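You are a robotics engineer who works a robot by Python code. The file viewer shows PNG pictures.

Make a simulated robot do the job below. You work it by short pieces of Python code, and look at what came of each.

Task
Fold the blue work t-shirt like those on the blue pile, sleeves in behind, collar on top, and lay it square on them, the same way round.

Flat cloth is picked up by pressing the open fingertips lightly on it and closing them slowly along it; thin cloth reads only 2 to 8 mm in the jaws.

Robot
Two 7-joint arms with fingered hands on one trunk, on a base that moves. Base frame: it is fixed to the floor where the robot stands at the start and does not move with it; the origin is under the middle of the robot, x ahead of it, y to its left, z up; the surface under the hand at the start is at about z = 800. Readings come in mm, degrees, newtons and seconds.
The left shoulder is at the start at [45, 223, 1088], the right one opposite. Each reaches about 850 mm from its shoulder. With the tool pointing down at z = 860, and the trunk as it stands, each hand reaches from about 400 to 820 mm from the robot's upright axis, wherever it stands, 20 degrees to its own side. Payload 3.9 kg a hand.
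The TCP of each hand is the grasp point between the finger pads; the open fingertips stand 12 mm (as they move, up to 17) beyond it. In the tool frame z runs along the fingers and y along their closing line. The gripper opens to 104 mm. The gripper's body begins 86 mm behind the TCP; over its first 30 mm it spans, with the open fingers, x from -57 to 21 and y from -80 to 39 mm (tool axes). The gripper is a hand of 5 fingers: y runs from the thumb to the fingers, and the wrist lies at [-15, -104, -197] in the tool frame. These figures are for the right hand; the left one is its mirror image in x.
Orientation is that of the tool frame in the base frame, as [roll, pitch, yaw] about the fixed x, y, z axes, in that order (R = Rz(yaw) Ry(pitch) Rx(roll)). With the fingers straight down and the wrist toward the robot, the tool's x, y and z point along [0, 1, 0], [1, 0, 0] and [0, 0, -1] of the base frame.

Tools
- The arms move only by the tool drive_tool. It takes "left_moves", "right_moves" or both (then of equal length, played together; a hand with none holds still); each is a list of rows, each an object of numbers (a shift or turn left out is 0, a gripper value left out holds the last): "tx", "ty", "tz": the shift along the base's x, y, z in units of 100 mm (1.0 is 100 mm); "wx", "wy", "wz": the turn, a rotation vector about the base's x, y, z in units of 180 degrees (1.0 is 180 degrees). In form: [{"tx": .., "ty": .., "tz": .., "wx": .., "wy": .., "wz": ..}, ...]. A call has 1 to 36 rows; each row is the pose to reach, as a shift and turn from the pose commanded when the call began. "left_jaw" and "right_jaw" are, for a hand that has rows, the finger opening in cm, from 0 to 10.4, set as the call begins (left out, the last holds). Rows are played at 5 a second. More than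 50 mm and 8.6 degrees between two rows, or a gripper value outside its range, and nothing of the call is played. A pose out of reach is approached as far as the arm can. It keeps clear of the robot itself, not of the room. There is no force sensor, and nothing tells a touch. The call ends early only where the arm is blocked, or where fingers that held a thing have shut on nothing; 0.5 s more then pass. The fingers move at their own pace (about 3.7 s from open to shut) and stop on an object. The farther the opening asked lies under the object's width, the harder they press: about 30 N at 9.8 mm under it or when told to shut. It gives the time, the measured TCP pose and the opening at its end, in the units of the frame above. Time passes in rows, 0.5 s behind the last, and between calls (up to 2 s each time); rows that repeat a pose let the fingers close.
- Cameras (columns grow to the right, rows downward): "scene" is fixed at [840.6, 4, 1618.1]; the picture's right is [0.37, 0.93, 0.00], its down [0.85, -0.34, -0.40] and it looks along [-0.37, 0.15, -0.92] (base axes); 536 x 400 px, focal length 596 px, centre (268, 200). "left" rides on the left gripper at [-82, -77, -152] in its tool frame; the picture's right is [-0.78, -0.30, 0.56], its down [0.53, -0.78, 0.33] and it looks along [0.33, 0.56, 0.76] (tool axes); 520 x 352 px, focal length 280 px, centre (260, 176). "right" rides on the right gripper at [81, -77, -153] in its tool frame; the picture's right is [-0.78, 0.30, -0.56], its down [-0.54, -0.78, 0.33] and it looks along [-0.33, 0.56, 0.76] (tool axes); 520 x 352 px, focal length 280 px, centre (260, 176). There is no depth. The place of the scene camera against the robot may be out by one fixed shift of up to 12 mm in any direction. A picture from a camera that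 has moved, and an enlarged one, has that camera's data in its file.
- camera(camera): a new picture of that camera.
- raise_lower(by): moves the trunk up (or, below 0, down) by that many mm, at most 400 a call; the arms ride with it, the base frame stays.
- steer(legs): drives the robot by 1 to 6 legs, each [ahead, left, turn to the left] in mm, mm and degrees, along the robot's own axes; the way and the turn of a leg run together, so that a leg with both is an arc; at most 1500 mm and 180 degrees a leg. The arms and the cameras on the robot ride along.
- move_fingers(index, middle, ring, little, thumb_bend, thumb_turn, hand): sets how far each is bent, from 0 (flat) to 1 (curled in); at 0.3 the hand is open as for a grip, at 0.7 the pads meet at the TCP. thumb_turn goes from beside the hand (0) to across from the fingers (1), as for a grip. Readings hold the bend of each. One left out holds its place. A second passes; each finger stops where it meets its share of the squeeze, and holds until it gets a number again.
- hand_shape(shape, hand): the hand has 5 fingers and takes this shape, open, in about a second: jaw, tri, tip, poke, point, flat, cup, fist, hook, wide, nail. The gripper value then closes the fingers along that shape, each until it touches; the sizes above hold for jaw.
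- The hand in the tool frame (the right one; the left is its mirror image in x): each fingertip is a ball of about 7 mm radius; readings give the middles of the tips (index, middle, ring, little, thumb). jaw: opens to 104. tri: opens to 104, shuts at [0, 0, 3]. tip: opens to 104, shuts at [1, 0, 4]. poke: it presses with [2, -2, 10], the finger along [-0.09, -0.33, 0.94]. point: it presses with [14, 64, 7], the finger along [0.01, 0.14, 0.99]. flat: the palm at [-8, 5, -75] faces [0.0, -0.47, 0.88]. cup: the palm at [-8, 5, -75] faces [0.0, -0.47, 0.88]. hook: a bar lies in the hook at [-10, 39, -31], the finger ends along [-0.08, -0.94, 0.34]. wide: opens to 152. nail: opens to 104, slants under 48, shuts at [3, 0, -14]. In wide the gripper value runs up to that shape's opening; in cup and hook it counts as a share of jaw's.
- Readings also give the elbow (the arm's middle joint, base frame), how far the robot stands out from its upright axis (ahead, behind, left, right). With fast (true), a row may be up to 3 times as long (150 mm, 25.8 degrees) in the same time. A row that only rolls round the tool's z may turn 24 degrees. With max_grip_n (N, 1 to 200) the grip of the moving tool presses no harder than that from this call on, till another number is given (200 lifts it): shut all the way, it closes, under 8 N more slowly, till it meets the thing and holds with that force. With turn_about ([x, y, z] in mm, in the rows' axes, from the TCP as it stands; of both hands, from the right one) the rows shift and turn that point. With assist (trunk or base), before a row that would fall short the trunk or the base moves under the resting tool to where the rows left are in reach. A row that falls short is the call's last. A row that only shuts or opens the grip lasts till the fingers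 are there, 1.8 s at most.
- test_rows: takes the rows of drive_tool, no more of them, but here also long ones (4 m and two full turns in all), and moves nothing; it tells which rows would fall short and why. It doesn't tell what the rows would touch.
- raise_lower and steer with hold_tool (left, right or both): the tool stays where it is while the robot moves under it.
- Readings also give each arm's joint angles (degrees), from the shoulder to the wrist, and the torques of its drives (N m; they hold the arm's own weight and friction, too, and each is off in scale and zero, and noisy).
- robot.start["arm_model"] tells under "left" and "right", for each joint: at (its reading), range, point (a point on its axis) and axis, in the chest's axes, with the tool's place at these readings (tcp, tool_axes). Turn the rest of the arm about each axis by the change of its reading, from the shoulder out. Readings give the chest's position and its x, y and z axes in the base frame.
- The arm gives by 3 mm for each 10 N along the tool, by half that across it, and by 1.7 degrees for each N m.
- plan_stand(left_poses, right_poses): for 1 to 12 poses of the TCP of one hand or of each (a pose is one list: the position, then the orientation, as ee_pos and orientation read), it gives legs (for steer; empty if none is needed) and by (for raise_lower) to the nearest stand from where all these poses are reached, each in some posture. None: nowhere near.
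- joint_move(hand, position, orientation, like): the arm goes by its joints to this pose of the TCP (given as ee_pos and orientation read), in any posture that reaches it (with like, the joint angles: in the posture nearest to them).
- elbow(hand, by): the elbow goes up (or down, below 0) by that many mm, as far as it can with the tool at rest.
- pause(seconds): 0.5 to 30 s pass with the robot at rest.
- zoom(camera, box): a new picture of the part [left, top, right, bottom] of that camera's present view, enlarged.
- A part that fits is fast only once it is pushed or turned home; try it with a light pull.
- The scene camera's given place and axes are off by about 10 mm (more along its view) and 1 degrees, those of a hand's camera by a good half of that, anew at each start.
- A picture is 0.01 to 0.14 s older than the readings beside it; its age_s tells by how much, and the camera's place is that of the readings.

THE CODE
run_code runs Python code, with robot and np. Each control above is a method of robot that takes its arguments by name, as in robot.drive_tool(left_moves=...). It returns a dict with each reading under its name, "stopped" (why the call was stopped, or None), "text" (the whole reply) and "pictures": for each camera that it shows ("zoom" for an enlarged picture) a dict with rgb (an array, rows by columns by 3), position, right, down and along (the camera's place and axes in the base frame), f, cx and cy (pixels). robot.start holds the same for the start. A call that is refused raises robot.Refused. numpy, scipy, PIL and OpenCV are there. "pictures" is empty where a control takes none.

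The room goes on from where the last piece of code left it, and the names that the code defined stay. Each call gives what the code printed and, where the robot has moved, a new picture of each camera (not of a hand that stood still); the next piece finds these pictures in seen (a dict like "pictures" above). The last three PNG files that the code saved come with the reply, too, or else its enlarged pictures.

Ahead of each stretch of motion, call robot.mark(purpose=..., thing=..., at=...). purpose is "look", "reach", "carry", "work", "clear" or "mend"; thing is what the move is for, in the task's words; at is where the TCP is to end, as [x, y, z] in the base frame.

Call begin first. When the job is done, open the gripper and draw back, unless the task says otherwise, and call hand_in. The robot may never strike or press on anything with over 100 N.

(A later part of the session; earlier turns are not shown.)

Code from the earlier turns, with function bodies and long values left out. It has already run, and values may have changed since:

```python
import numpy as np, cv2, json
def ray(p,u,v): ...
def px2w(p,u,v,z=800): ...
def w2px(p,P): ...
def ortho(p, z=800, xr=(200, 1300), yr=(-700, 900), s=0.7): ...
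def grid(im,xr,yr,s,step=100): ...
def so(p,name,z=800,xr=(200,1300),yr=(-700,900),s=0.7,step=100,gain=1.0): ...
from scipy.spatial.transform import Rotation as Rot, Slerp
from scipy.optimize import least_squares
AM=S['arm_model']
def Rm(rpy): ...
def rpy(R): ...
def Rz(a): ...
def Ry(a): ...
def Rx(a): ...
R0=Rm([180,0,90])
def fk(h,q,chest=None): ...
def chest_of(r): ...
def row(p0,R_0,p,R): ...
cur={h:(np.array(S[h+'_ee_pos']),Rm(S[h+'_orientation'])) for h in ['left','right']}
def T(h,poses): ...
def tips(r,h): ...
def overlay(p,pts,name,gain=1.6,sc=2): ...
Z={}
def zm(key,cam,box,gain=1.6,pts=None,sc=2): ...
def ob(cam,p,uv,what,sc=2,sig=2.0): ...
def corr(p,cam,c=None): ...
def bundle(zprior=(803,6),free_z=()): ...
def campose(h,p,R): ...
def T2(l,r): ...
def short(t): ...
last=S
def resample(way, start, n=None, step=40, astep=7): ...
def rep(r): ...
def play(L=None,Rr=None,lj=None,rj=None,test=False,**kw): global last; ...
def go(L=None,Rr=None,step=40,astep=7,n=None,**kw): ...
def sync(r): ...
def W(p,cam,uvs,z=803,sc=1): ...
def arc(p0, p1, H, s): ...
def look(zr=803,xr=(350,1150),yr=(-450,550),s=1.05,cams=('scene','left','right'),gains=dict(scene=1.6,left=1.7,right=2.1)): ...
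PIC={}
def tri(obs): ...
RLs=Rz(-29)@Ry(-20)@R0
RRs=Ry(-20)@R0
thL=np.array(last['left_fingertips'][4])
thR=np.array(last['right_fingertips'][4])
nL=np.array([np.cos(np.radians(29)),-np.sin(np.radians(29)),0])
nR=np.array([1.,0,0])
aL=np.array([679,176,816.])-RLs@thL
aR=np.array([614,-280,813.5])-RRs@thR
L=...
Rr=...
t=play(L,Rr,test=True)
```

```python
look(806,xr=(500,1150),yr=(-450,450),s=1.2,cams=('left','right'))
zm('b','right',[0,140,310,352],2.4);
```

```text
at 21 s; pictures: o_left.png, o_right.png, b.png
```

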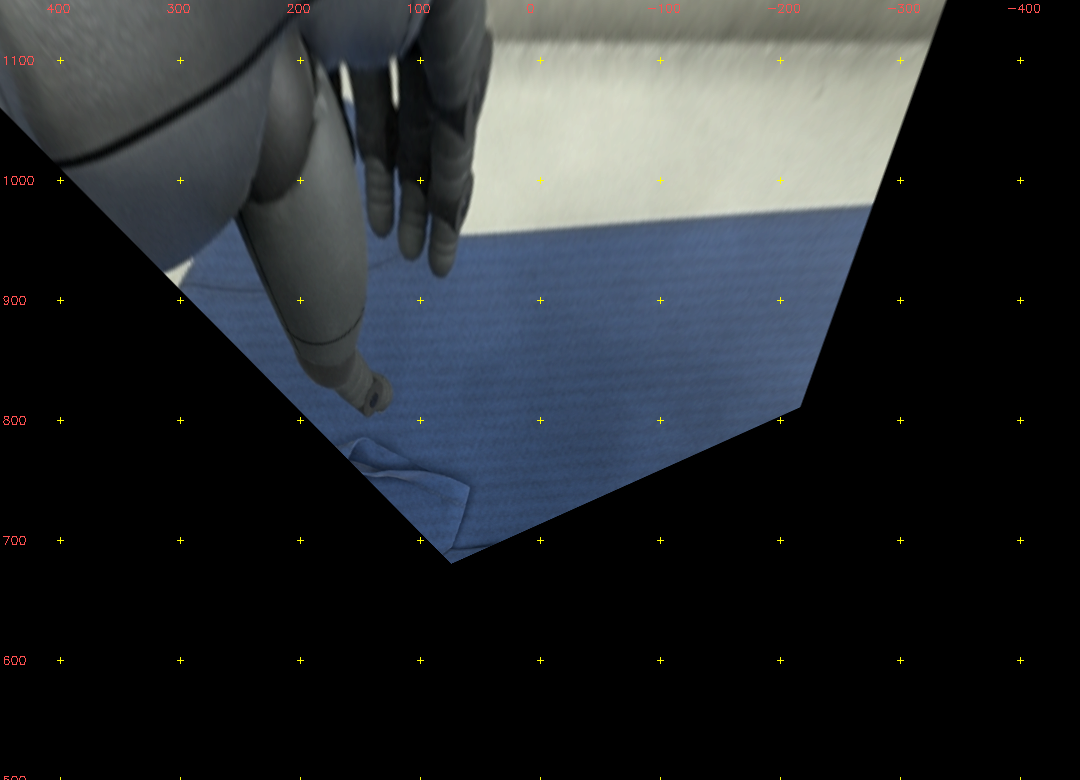

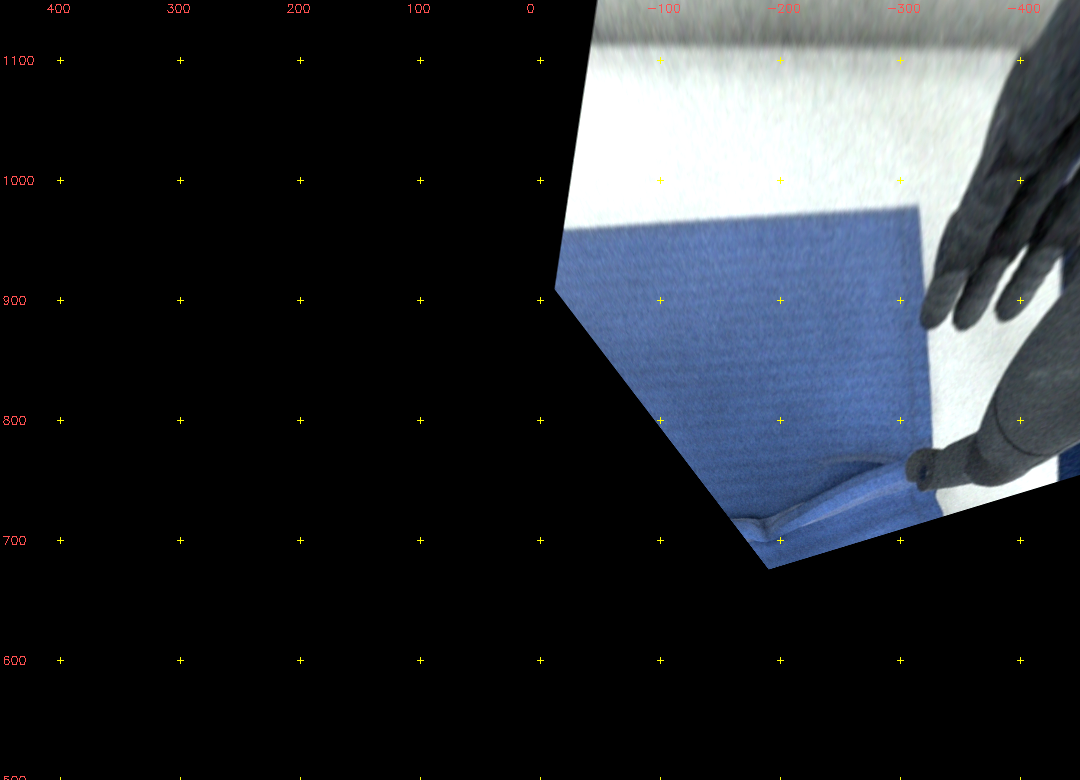

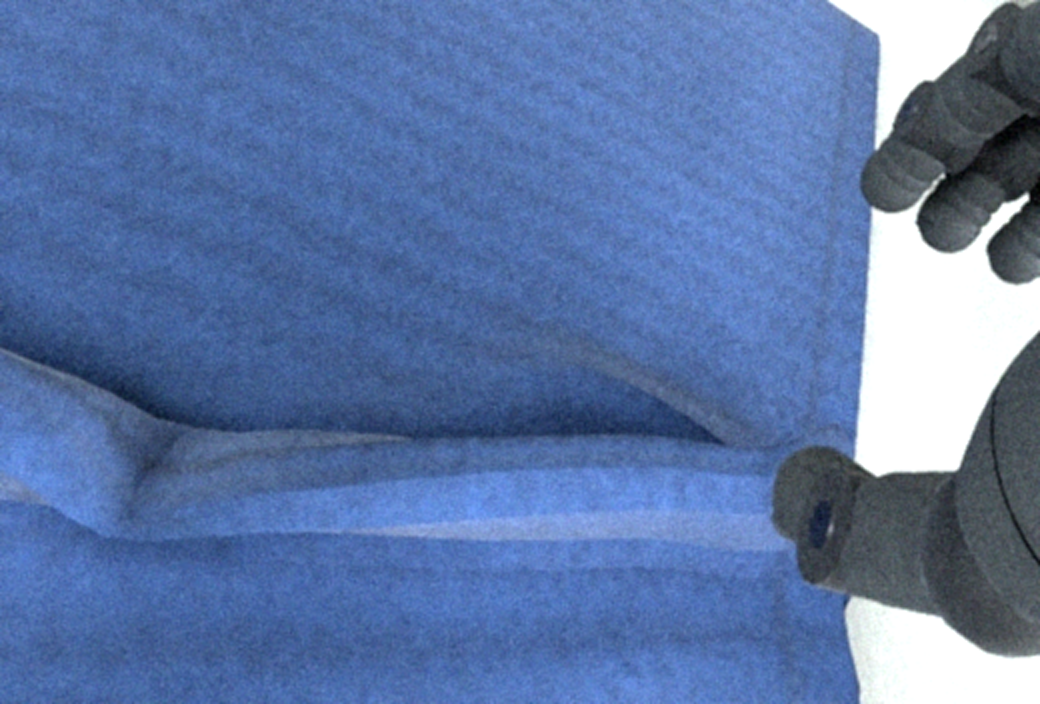

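```python
robot.mark(purpose='mend',thing='blue work t-shirt: near hem edge',at=[715,-295,885])
L=[((765,205,945),Rz(-22)@R0)]; Rr=[((705,-295,890),Rz(15)@R0)]
print(short(go(L,Rr,step=30,astep=5,test=True)))
r=go(L,Rr,step=30,astep=5,rj=3.6,lj=3.0)
look(808,xr=(500,1150),yr=(-450,450),s=1.2,cams=('left','right'))
```

```text
right hand would fall short: row 5 (row 5: joint 7 at its end (1 is at the shoulder); short by 3.0 mm and 2.0 degrees; another posture of the arm reaches the last pose; with assist the robot looks for a place from which the rows a
t 22.0 stopped None
left [764.7, 204.3, 945.9] [-179.9, 0.3, 68.2] w 28.0 err [-0.3 -0.7  0.9] q [101.9, 11.2, -87.3, 16.7, 99.4, -60.3, -18.9]
right [706.6, -294.7, 889.9] [178.2, 0.2, 103.9] w 36.0 err [ 1.6  0.3 -0.1] q [99.3, 40.0, -95.0, 60.1, -92.0, 49.2, -172.0]
base [-2.5, 2.1, -0.1] chest [8.6, -1.0, 1091.6] [0.9923, 0.0001, -0.1241] travel [-208.0, 183.0]
at 22 s; pictures: scene, right, left, o_left.png, o_right.png
```

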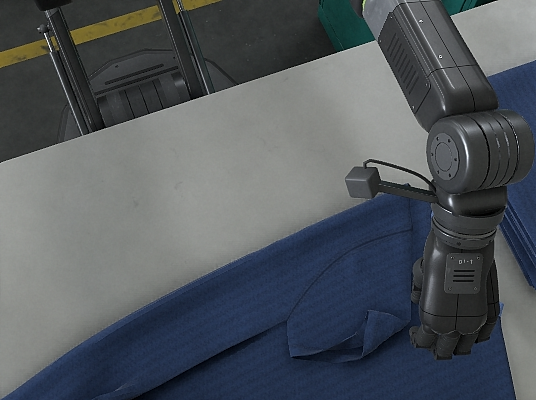

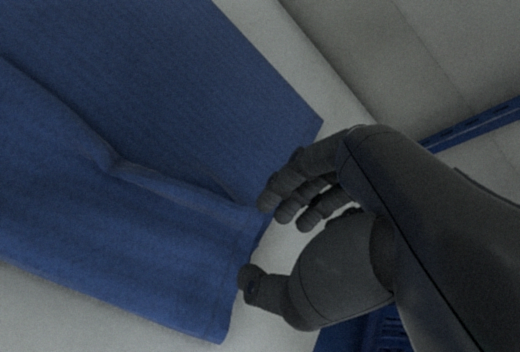

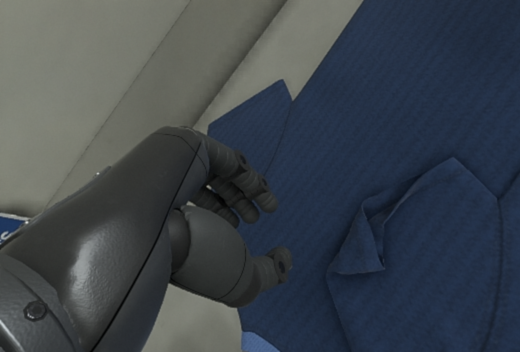

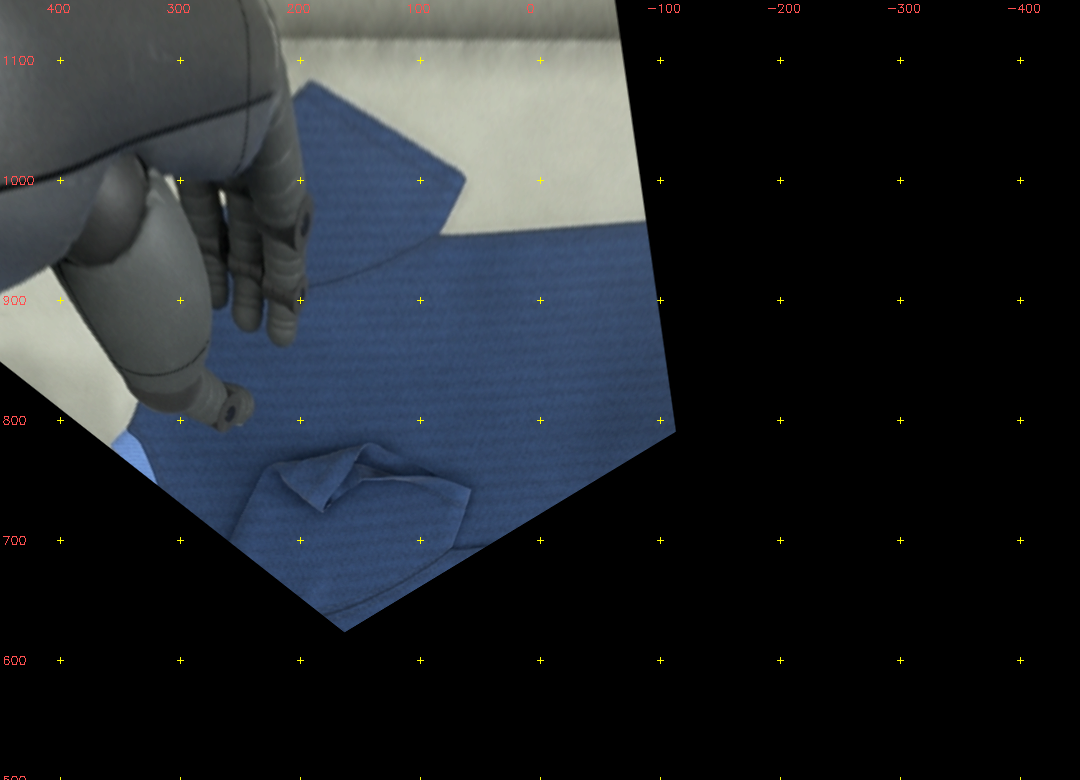

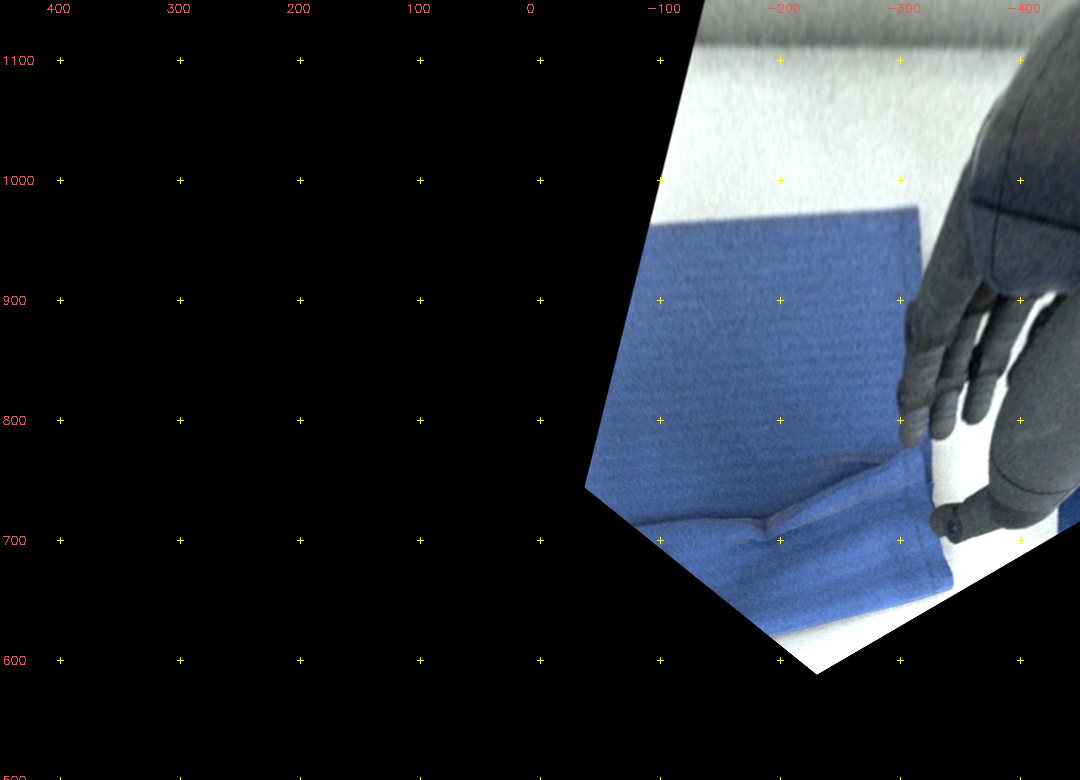

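```python
Z['b_old']=Z['b']
zm('a','left',[310,150,490,290],2.2)
zm('b2','right',[80,130,300,280],2.5)
zm('d','scene',[280,280,420,385],2.0);
```

```text
at 22 s; pictures: a.png, b2.png, d.png
```

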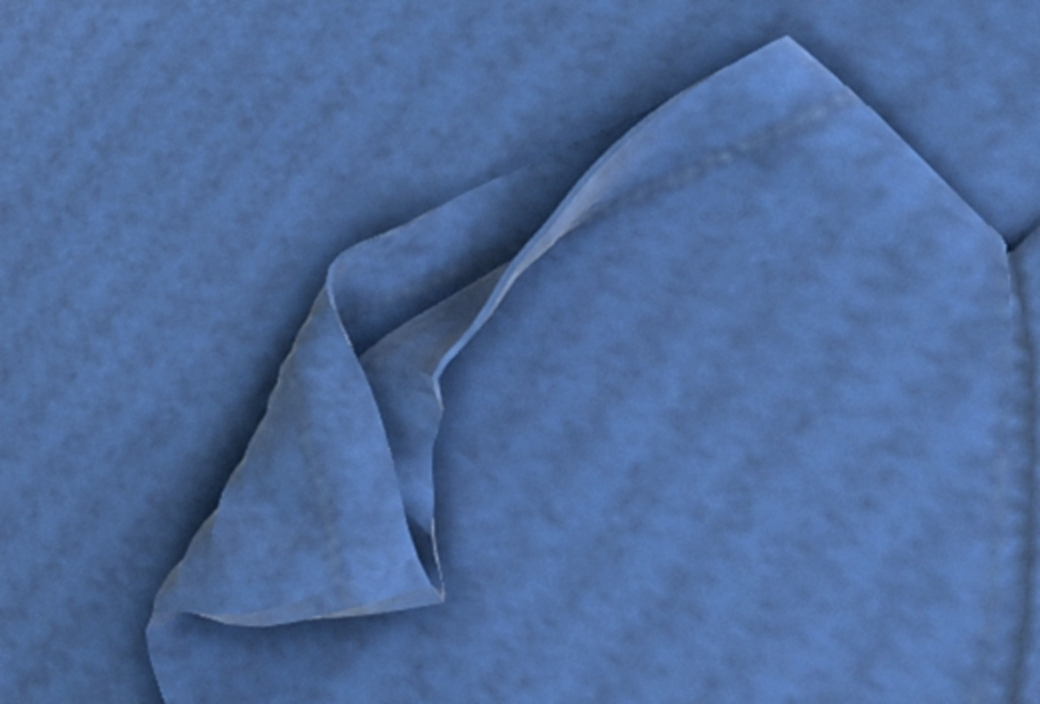

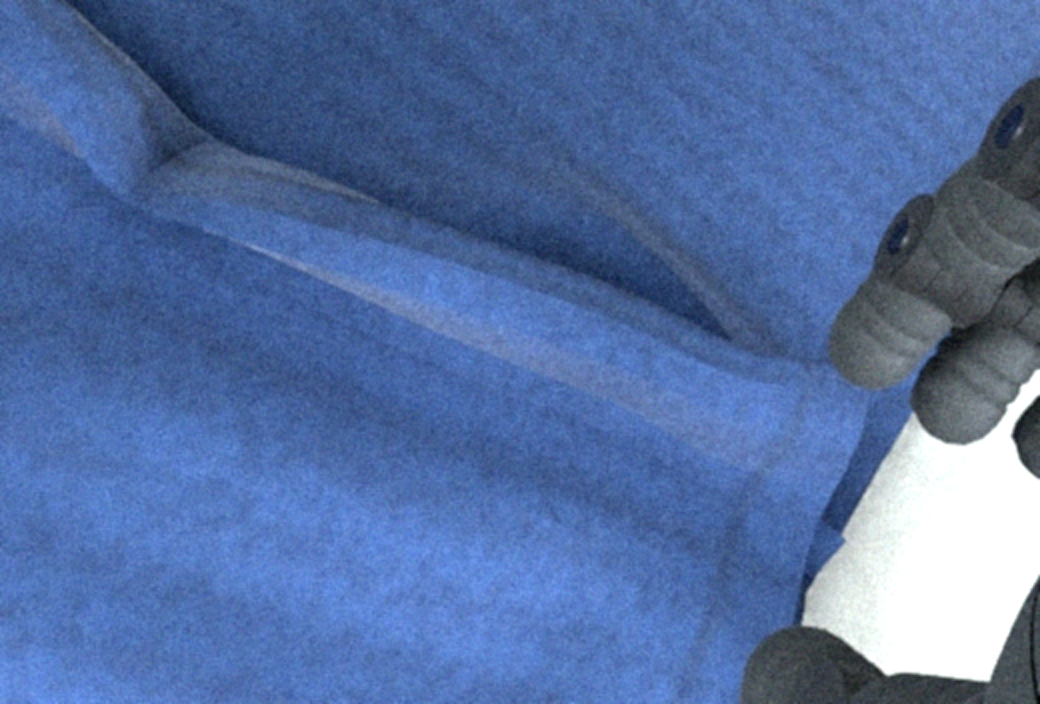

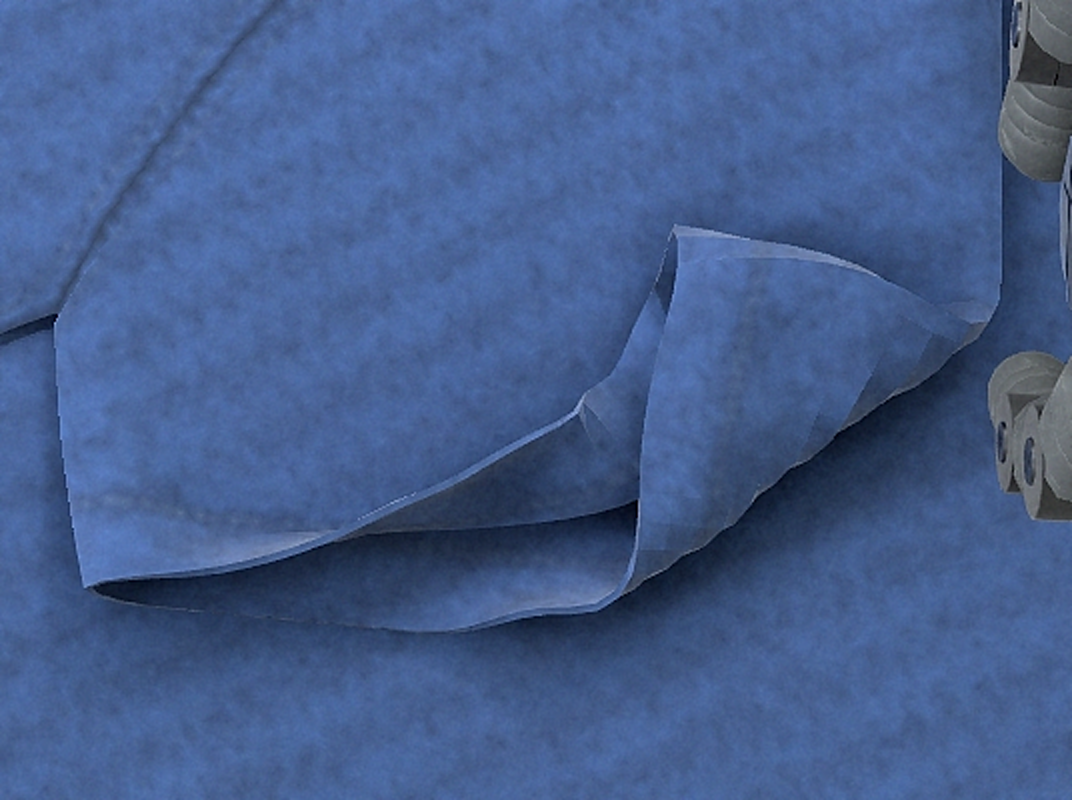

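```python
for nm,a,d in [('dog-ear corner',(443,600),(675,227)),('hinge in',(335,262),(600,608)),('hinge out',(148,628),(995,310)),('top kink',(436,378),(581,406)),('inner corner',(787,37),(86,587)),('armpit',(1008,250),(57,316))]:
    print(nm,tri([(Z['a'],'left',a,2),(Z['d'],'scene',d,2)]))
print('kink',tri([(Z['b_old'],'right',(130,535),2),(Z['b2'],'right',(128,197),2)]))
print(W(PIC['right'],'right',[(222,343),(228,330),(150,318),(80,292),(0,262),(323,121)],806))
print(W(Z['b2'],'right',[(845,540),(805,592),(866,385),(770,372)],806,2))
print(last['right_fingertips'],last['left_fingertips'])
```

```text
dog-ear corner (array([720.6, 180.9, 819.8]), [0.1, 0.1])
hinge in (array([775.7, 142. , 818.4]), [1.2, 1.2])
hinge out (array([755.1, 223.5, 827. ]), [1.0, 1.0])
top kink (array([743.8, 150.1, 829.2]), [0.2, 0.2])
inner corner (array([739.3,  60.8, 815.8]), [0.3, 0.3])
armpit (array([693.1,  74.6, 808.5]), [0.4, 0.4])
kink (array([ 693.1, -191.6,  826.3]), [0.3, 0.3])
[[662.0, -345.0], [672.0, -345.0], [644.0, -286.0], [631.0, -238.0], [618.0, -193.0], [979.0, -315.0]]
[[749.0, -330.0], [734.0, -328.0], [781.0, -315.0], [766.0, -295.0]]
[[5.9, 24.2, 4.5], [-11.3, 24.6, 4.5], [-27.0, 26.0, -0.6], [-43.1, 28.5, -12.2], [0.2, -25.6, 3.3]] [[-6.5, 21.0, 4.0], [10.9, 20.3, 4.3], [27.2, 22.8, 1.2], [42.5, 24.7, -12.6], [0.1, -19.5, 2.6]]
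at 22 s; pictures: none, as the robot has not moved
```

```python
robot.mark(purpose='mend',thing='blue work t-shirt: near hem corner and cuff corner',at=[578,-303,870])
RLs=Rz(0)@Ry(-28)@R0; RRs=Rz(4)@Ry(8)@R0
thL=np.array(last['left_fingertips'][4]); fR=np.mean(last['right_fingertips'][:2],0)
nL=np.array([0.995,0.1,0]); nR=np.array([-1.,0.02,0])
aL=np.array([702,180,818.])-RLs@thL; aR=np.array([680,-305,808.8])-RRs@fR
L=resample([(aL+[0,0,28],RLs)],cur['left'],6)+[(aL+[0,0,8],RLs),(aL,RLs),(aL,RLs)]+[(aL+nL*d+[0,0,d*0.02],RLs) for d in (8,20,34,48,62,76,90,102)]+[(aL+nL*108+[0,0,8],RLs),(aL+nL*110+[0,0,25],RLs),(aL+nL*110+[0,0,55],RLs)]
Rr=resample([(aR+[0,0,28],RRs)],cur['right'],6)+[(aR+[0,0,10],RRs),(aR+[0,0,2],RRs),(aR,RRs)]+[(aR+nR*d,RRs) for d in (6,16,28,40,52,63,72,78)]+[(aR+nR*78+[0,0,5],RRs),(aR+nR*78+[0,0,25],RRs),(aR+nR*72+[0,0,60],RRs)]
t=play(L,Rr,test=True);print(t)
if t.startswith('every'):
    r=play(L,Rr); look(807,xr=(450,1150),yr=(-450,450),s=1.2)
```

```text
every row is in reach
left fingertips at the last pose, as now bent (base frame): [[847.0, 184.0, 892.0], [847.0, 201.0, 892.0], [847.0, 217.0, 896.0], [843.0, 233.0, 908.0], [810.0, 190.0, 874.0]]
right fingertips at the last pose, as now bent (base frame): [[610.0, -295.0, 870.0], [610.0, -312.0, 870.0], [614.0, -328.0, 874.0], [618.0, -344.0, 886.0], [561.0, -304.0, 877.0]]
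t 27.4 stopped None
left [826.4, 190.7, 886.0] [152.1, 0.1, 90.1] w 29.6 err [-1.  -0.2  1.5] q [95.6, 18.8, -106.1, 44.1, 43.2, -26.1, 66.0]
right [585.8, -302.2, 877.2] [-173.5, 0.3, 92.8] w 37.2 err [1.5 0.3 0.5] q [104.9, 55.1, -101.5, 91.9, -104.7, 60.2, -140.9]
base [-2.5, 2.1, -0.1] chest [8.1, -0.9, 1091.9] [0.9924, 0.0002, -0.1233] travel [-208.0, 183.0]
at 27 s; pictures: scene, right, left, o_scene.png, o_left.png, o_right.png
```

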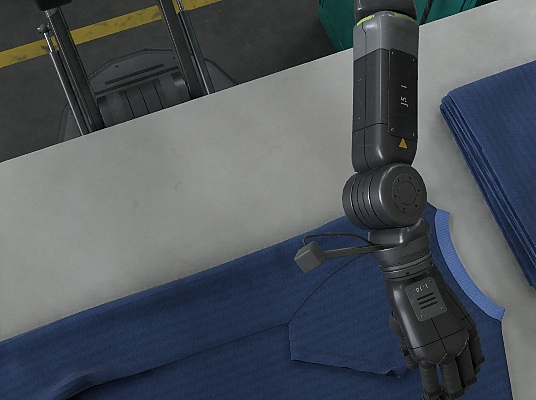

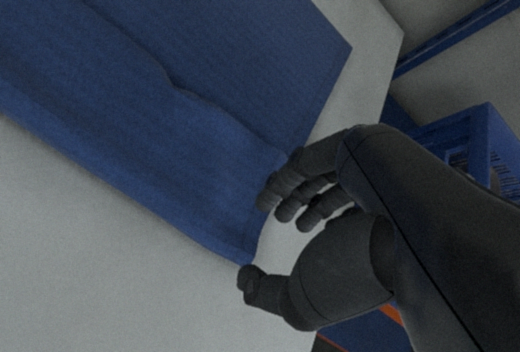

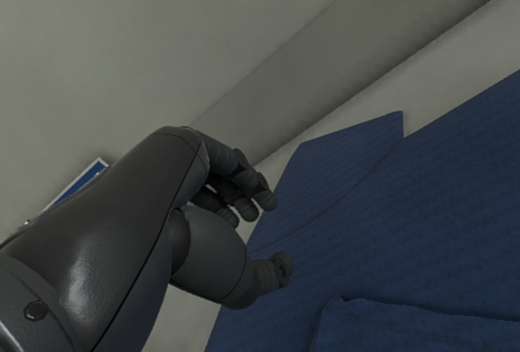

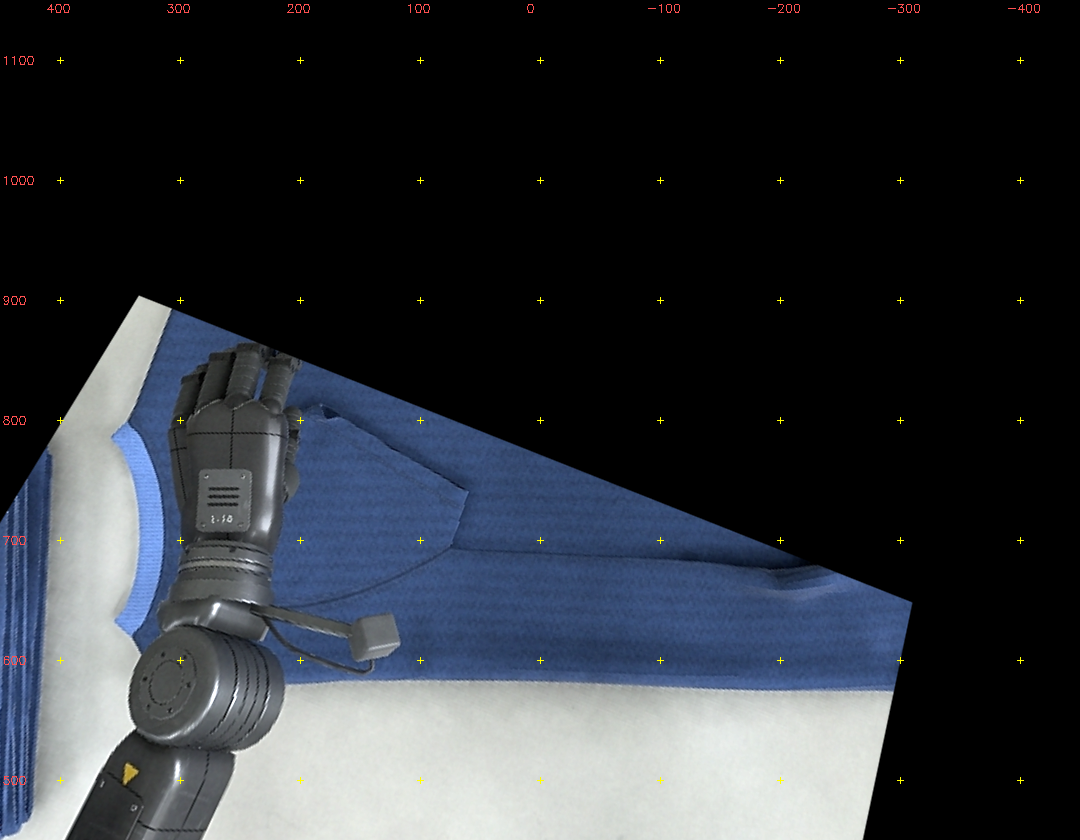

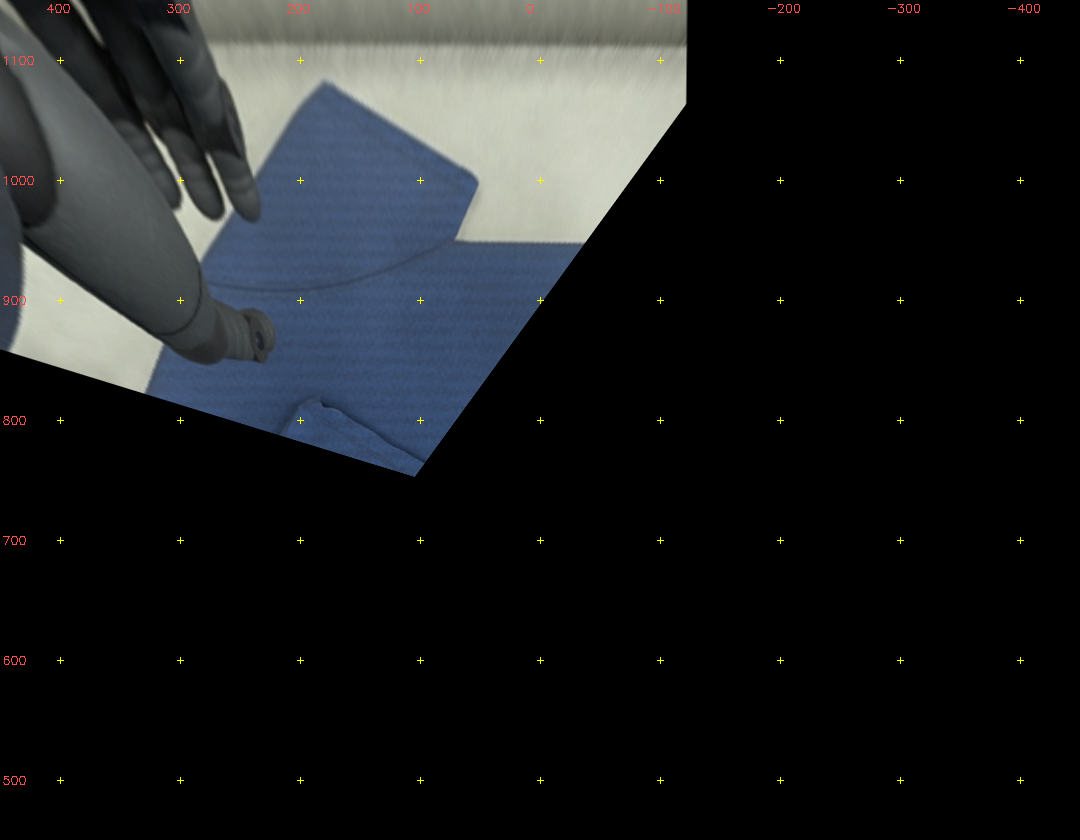

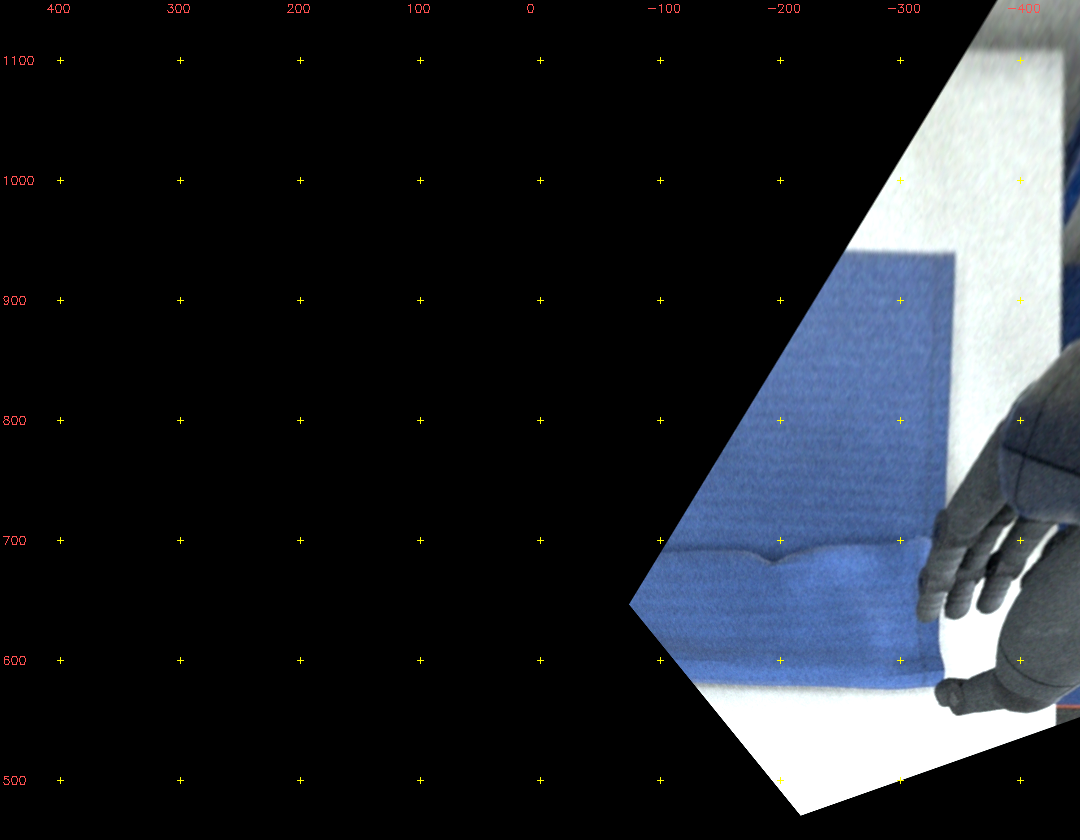

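```python
robot.mark(purpose='work',thing='blue work t-shirt: slide it closer to reach the far side',at=[392,245,813])
RLd=Rz(-30)@R0; RRd=R0
aL=np.array([637,245,813.]); aR=np.array([638,-235,813.])
dd=[4,14,30,52,78,104,130,156,182,206,226,239,245]
L=resample([(aL+[15,0,45],RLd),(aL+[0,0,22],RLd)],cur['left'],8)+[(aL+[0,0,9],RLd),(aL+[0,0,2],RLd),(aL,RLd)]+[(aL+[-d,0,0],RLd) for d in dd]+[(aL+[-245,0,6],RLd),(aL+[-243,0,30],RLd),(aL+[-225,-5,65],RLd)]
Rr=resample([(aR+[0,0,40],RRd),(aR+[0,0,22],RRd)],cur['right'],8)+[(aR+[0,0,9],RRd),(aR+[0,0,2],RRd),(aR,RRd)]+[(aR+[-d*243/245,0,0],RRd) for d in dd]+[(aR+[-243,0,6],RRd),(aR+[-241,0,30],RRd),(aR+[-222,-10,65],RRd)]
t=play(L,Rr,test=True);print(t)
if t.startswith('every'):
    r=play(L,Rr,lj=5.6,rj=5.6); look(805,xr=(250,950),yr=(-450,450),s=1.2)
```

```text
every row is in reach
left fingertips at the last pose, as now bent (base frame): [[427.0, 223.0, 875.0], [435.0, 238.0, 875.0], [444.0, 251.0, 878.0], [454.0, 264.0, 891.0], [391.0, 251.0, 876.0]]
right fingertips at the last pose, as now bent (base frame): [[443.0, -239.0, 875.0], [443.0, -255.0, 876.0], [442.0, -272.0, 879.0], [445.0, -288.0, 891.0], [392.0, -244.0, 874.0]]
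t 33.9 stopped None
left [410.6, 239.4, 878.6] [179.9, -0.1, 60.2] w 55.2 err [-1.4 -0.6  0.6] q [112.9, 76.8, -110.4, 132.0, 70.5, -51.2, 32.4]
right [418.0, -245.2, 877.4] [178.4, 0.4, 88.8] w 56.4 err [ 2.  -0.2 -0.6] q [104.1, 70.6, -102.0, 137.8, -129.7, 72.8, -104.3]
base [-2.5, 2.1, -0.1] chest [5.3, -0.0, 1092.9] [0.9928, 0.0, -0.1198] travel [-208.0, 183.0]
at 34 s; pictures: scene, right, left, o_scene.png, o_left.png, o_right.png
```

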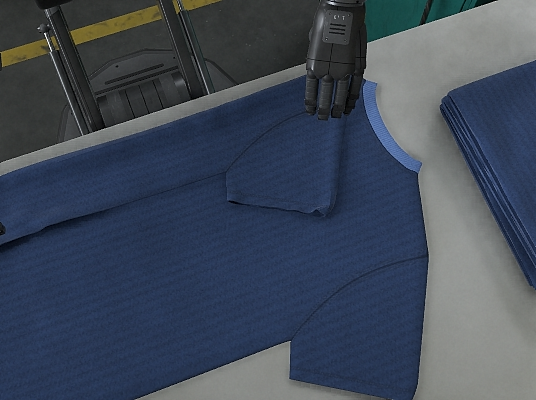

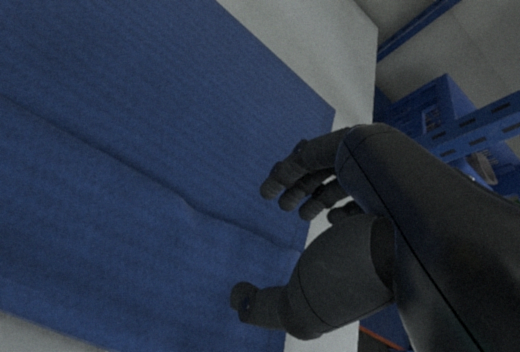

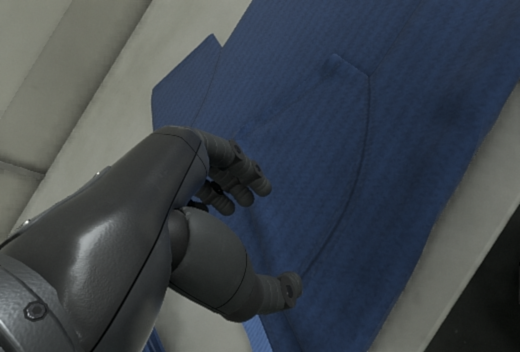

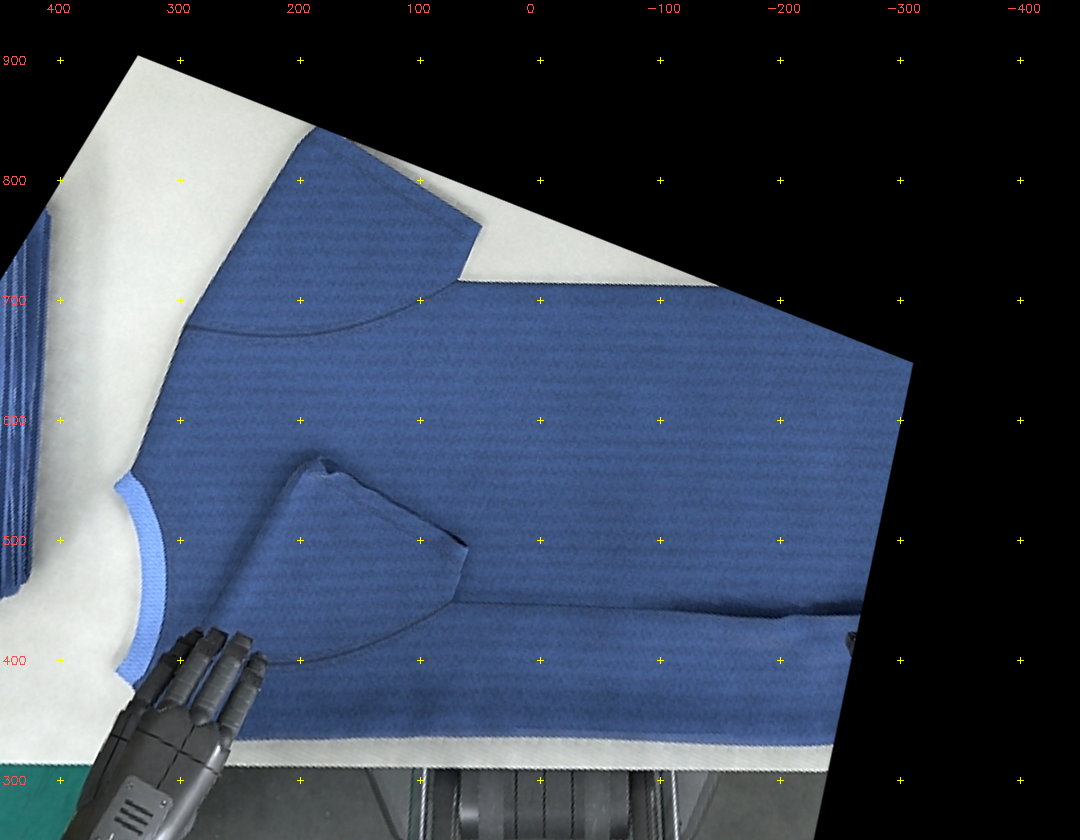

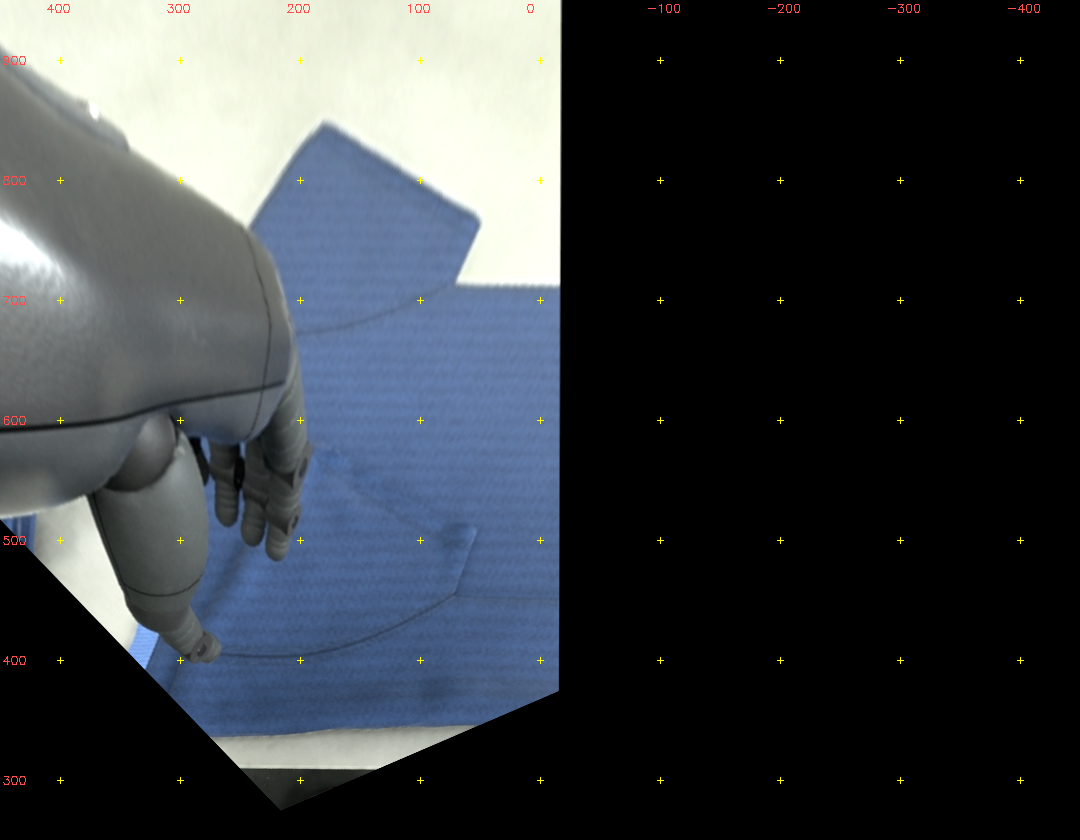

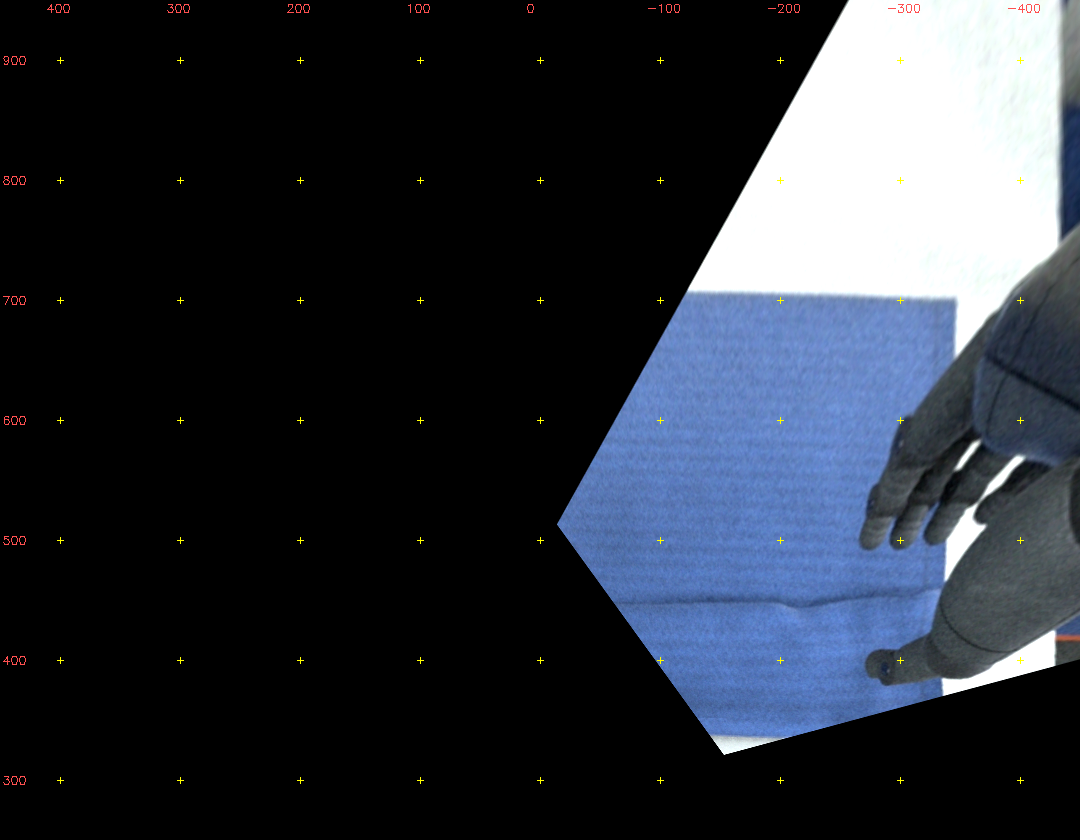

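```python
print(W(PIC['scene'],'scene',[(290,379),(291,340),(428,257),(419,172),(363,80)],803),W(PIC['right'],'right',[(335,110)],803),W(PIC['left'],'left',[(213,34),(222,47)],803))
def chest_at(bx,by,hd,ch=None,b0=None):
    ch=chest_of(last) if ch is None else ch; b0=last['robot x, y, heading'] if b0 is None else b0
    D=Rz(hd-b0[2]); return np.array([bx,by,0])+D@(ch[0]-np.array([b0[0],b0[1],0])), D@ch[1]
def ik(h,p,R,ch,q0,margin=3):
    rg=np.array(AM[h]['range']); lo=rg[:,0]+margin; hi=rg[:,1]-margin
    q0=np.clip(q0,lo+1e-3,hi-1e-3)
    def f(q):
        P,Rt,_=fk(h,q,ch); return np.r_[P-p,Rot.from_matrix(Rt@R.T).as_rotvec()*200,(q-q0)*0.01]
    s=least_squares(f,q0,bounds=(lo,hi),max_nfev=60); return s.x,np.linalg.norm(s.fun[:6])
def chain(h,poses,ch,q0=None):
    q=np.array(last[h+'_joint angles'] if q0 is None else q0); out=[]
    for p,R in poses:
        q,e=ik(h,np.array(p,float),R,ch,q); out.append((round(e,1),np.round(q).astype(int).tolist()))
    return out
for hd in (-12,-15,-18):
    ch=chest_at(-2.5,2.1,hd)
    print(hd)
    for o in chain('left',[((600,160,880),Rz(-34)@R0),((802,145,840),Rz(-34)@R0),((802,145,809),Rz(-34)@R0),((610,153,950),R0),((520,153,920),Rz(15)@R0),((435,153,830),Rz(30)@R0)],ch): print('  L',o)
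    for o in chain('right',[((550,-320,880),R0),((685,-318,809),R0),((600,-318,870),R0),((530,-318,830),R0)],ch): print('  R',o)
```

```text
[[763.0, 50.0], [717.0, 70.0], [681.0, 296.0], [557.0, 346.0], [377.0, 337.0]] [[704.0, -348.0]] [[764.0, 50.0], [717.0, 70.0]]
-12
  L (np.float64(0.0), [109, 61, -108, 100, 82, -47, 21])
  L (np.float64(4.9), [92, 16, -94, 7, 117, -53, -39])
  L (np.float64(7.3), [89, 16, -93, 7, 117, -50, -40])
  L (np.float64(0.0), [120, 54, -111, 103, 69, -68, 66])
  L (np.float64(0.0), [120, 56, -112, 123, 62, -83, 96])
  L (np.float64(0.0), [108, 51, -117, 136, 52, -96, 130])
  R (np.float64(0.0), [100, 46, -97, 93, -113, 56, -136])
  R (np.float64(0.0), [90, 19, -92, 44, -102, 46, -162])
  R (np.float64(0.0), [96, 38, -93, 79, -111, 56, -143])
  R (np.float64(0.0), [92, 48, -94, 97, -121, 55, -132])
-15
  L (np.float64(0.0), [110, 66, -109, 103, 80, -47, 22])
  L (np.float64(0.0), [91, 25, -86, 20, 106, -53, -32])
  L (np.float64(0.0), [88, 21, -84, 11, 108, -52, -38])
  L (np.float64(0.0), [112, 60, -99, 106, 66, -74, 65])
  L (np.float64(0.0), [111, 62, -101, 126, 60, -90, 94])
  L (np.float64(0.0), [98, 57, -107, 138, 49, -102, 127])
  R (np.float64(0.0), [100, 41, -96, 90, -112, 56, -138])
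  R (np.float64(0.0), [89, 12, -90, 36, -101, 47, -168])
  R (np.float64(0.0), [95, 33, -91, 75, -111, 56, -146])
  R (np.float64(0.0), [91, 43, -93, 94, -121, 55, -134])
-18
  L (np.float64(0.0), [111, 71, -110, 105, 79, -48, 23])
  L (np.float64(0.0), [92, 35, -89, 31, 105, -51, -25])
  L (np.float64(0.0), [88, 33, -88, 28, 106, -48, -28])
  L (np.float64(0.0), [99, 64, -82, 108, 62, -81, 62])
  L (np.float64(0.0), [97, 67, -84, 128, 57, -96, 90])
  L (np.float64(0.0), [84, 63, -91, 141, 46, -108, 122])
  R (np.float64(0.0), [99, 36, -95, 87, -111, 56, -140])
  R (np.float64(5.1), [92, 7, -101, 31, -90, 42, -169])
  R (np.float64(0.0), [102, 27, -104, 71, -102, 48, -145])
  R (np.float64(0.0), [100, 37, -106, 91, -115, 48, -131])
at 34 s; pictures: none, as the robot has not moved
```

```python
robot.mark(purpose='reach',thing='far sleeve and far hem corner of the blue work t-shirt',at=[802,145,811])
r=robot.steer(legs=[[0,0,-16]]); last=r; sync(r); rep(r); print(r['stands out'])
RLf=Rz(-34)@R0; RRf=Rz(-8)@R0
gl=np.array([801.5,146,811.]); gr=np.array([683,-313,811.])
L=resample([(gl+[-60,0,70],RLf),(gl+[-4,0,24],RLf)],cur['left'],12)+[(gl+[0,0,10],RLf),(gl+[0,0,3],RLf),(gl,RLf)]
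Rr=resample([(gr+[-60,0,70],RRf),(gr+[-4,0,24],RRf)],cur['right'],12)+[(gr+[0,0,10],RRf),(gr+[0,0,3],RRf),(gr,RRf)]
print(play(L,Rr,test=True))
```

```text
t 35.3 stopped None
left [460.2, 119.1, 878.7] [179.9, -0.1, 44.5] w 55.2 err [0. 0. 0.] q [112.9, 76.8, -110.4, 132.0, 70.5, -51.2, 32.4]
right [335.6, -349.3, 877.6] [178.3, 0.4, 73.0] w 56.4 err [0. 0. 0.] q [104.1, 70.7, -102.0, 137.8, -129.8, 72.7, -104.3]
base [0.9, 2.2, -15.6] chest [5.1, -1.1, 1092.9] [0.9554, -0.2698, -0.1197] travel [-209.0, 182.0]
[480.0, 410.0, 610.0, 590.0]
every row is in reach
left fingertips at the last pose, as now bent (base frame): [[827.0, 121.0, 807.0], [837.0, 135.0, 807.0], [847.0, 148.0, 810.0], [857.0, 160.0, 823.0], [772.0, 166.0, 808.0]]
right fingertips at the last pose, as now bent (base frame): [[719.0, -312.0, 808.0], [716.0, -329.0, 809.0], [714.0, -345.0, 812.0], [714.0, -361.0, 824.0], [647.0, -308.0, 809.0]]
at 35 s; pictures: scene, right, left
```

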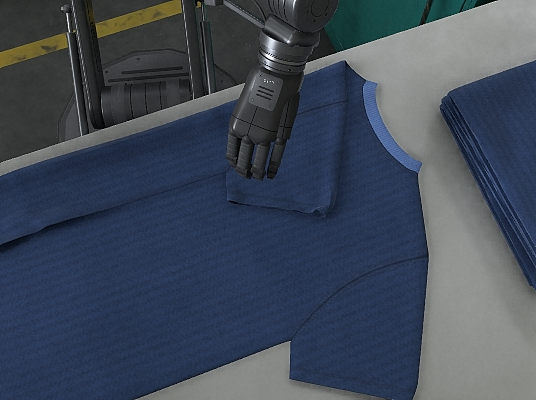

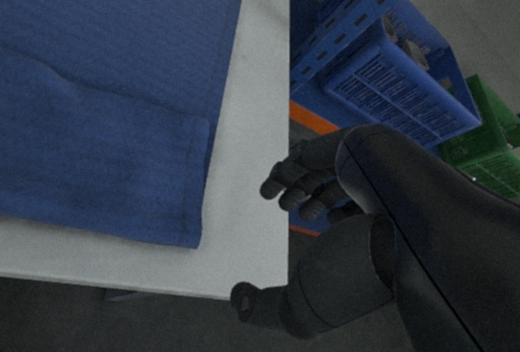

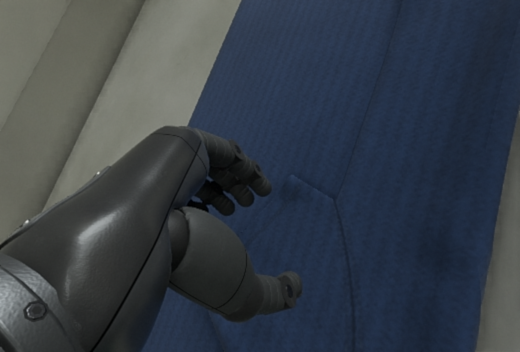

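```python
p=corr(seen['right'],'right'); o=p['position']
bs=[np.arctan2(*ray(p,*q)[1][1::-1]) for q in [(293,62),(345,2),(295,88),(390,2)]]; print(np.round(o),np.round(np.degrees(bs),1))
def isect(o1,a1,o2,a2):
    A=np.array([[np.cos(a1),-np.cos(a2)],[np.sin(a1),-np.sin(a2)]]); t=np.linalg.solve(A,np.array(o2)-np.array(o1)); return np.round(np.array(o1)+t[0]*A[:,0])
post=[isect(o[:2],bs[1],(426,-202),np.radians(-43.8)),isect(o[:2],bs[3],(426,-202),np.radians(-51))]; print(post)
print(W(seen['right'],'right',[(201,248),(209,119),(0,214)],808))
assert max(q[1] for q in post)<-450
r=play(L,Rr,lj=2.8,rj=2.8)
print(tips(r,'left'),tips(r,'right'),r['right_elbow'])
zm('a','left',[190,130,480,326],2.0)
zm('b','right',[130,140,400,322],2.4);
```

```text
[ 288. -247. 1023.] [-29.7 -28.6 -34.1 -33.8]
[array([ 717., -481.]), array([ 669., -502.])]
[[338.0, -336.0], [463.0, -325.0], [336.0, -209.0]]
t 38.8 stopped None
left [803.1, 146.7, 813.3] [179.8, -0.1, 56.0] w 27.6 err [1.6 0.7 2.3] q [89.9, 28.7, -92.7, 24.4, 111.1, -48.3, -30.7]
right [684.0, -312.3, 813.7] [179.9, 0.1, 82.3] w 28.4 err [1.  0.7 2.7] q [91.1, 11.7, -95.2, 40.2, -105.6, 47.6, -151.8]
base [0.8, 2.2, -15.5] chest [6.3, -1.1, 1093.9] [0.9555, -0.2694, -0.1199] travel [-209.0, 182.0]
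[[817.4460348  130.03484695 809.76390621]
 [826.48575263 144.68545515 809.29148621]
 [836.434891   156.78195283 813.92391427]
 [847.04948619 168.65630618 825.4590823 ]
 [784.78887142 158.33523134 809.52323396]] [[ 705.78661412 -308.69351328  809.72549392]
 [ 702.96597247 -326.57786675  809.15638806]
 [ 701.89229721 -342.6714141   813.58639431]
 [ 701.69646317 -356.65007302  825.71358456]
 [ 662.48632837 -309.49696916  810.96230919]] [280.0, -360.0, 1056.0]
at 39 s; pictures: scene, right, left, a.png, b.png
```

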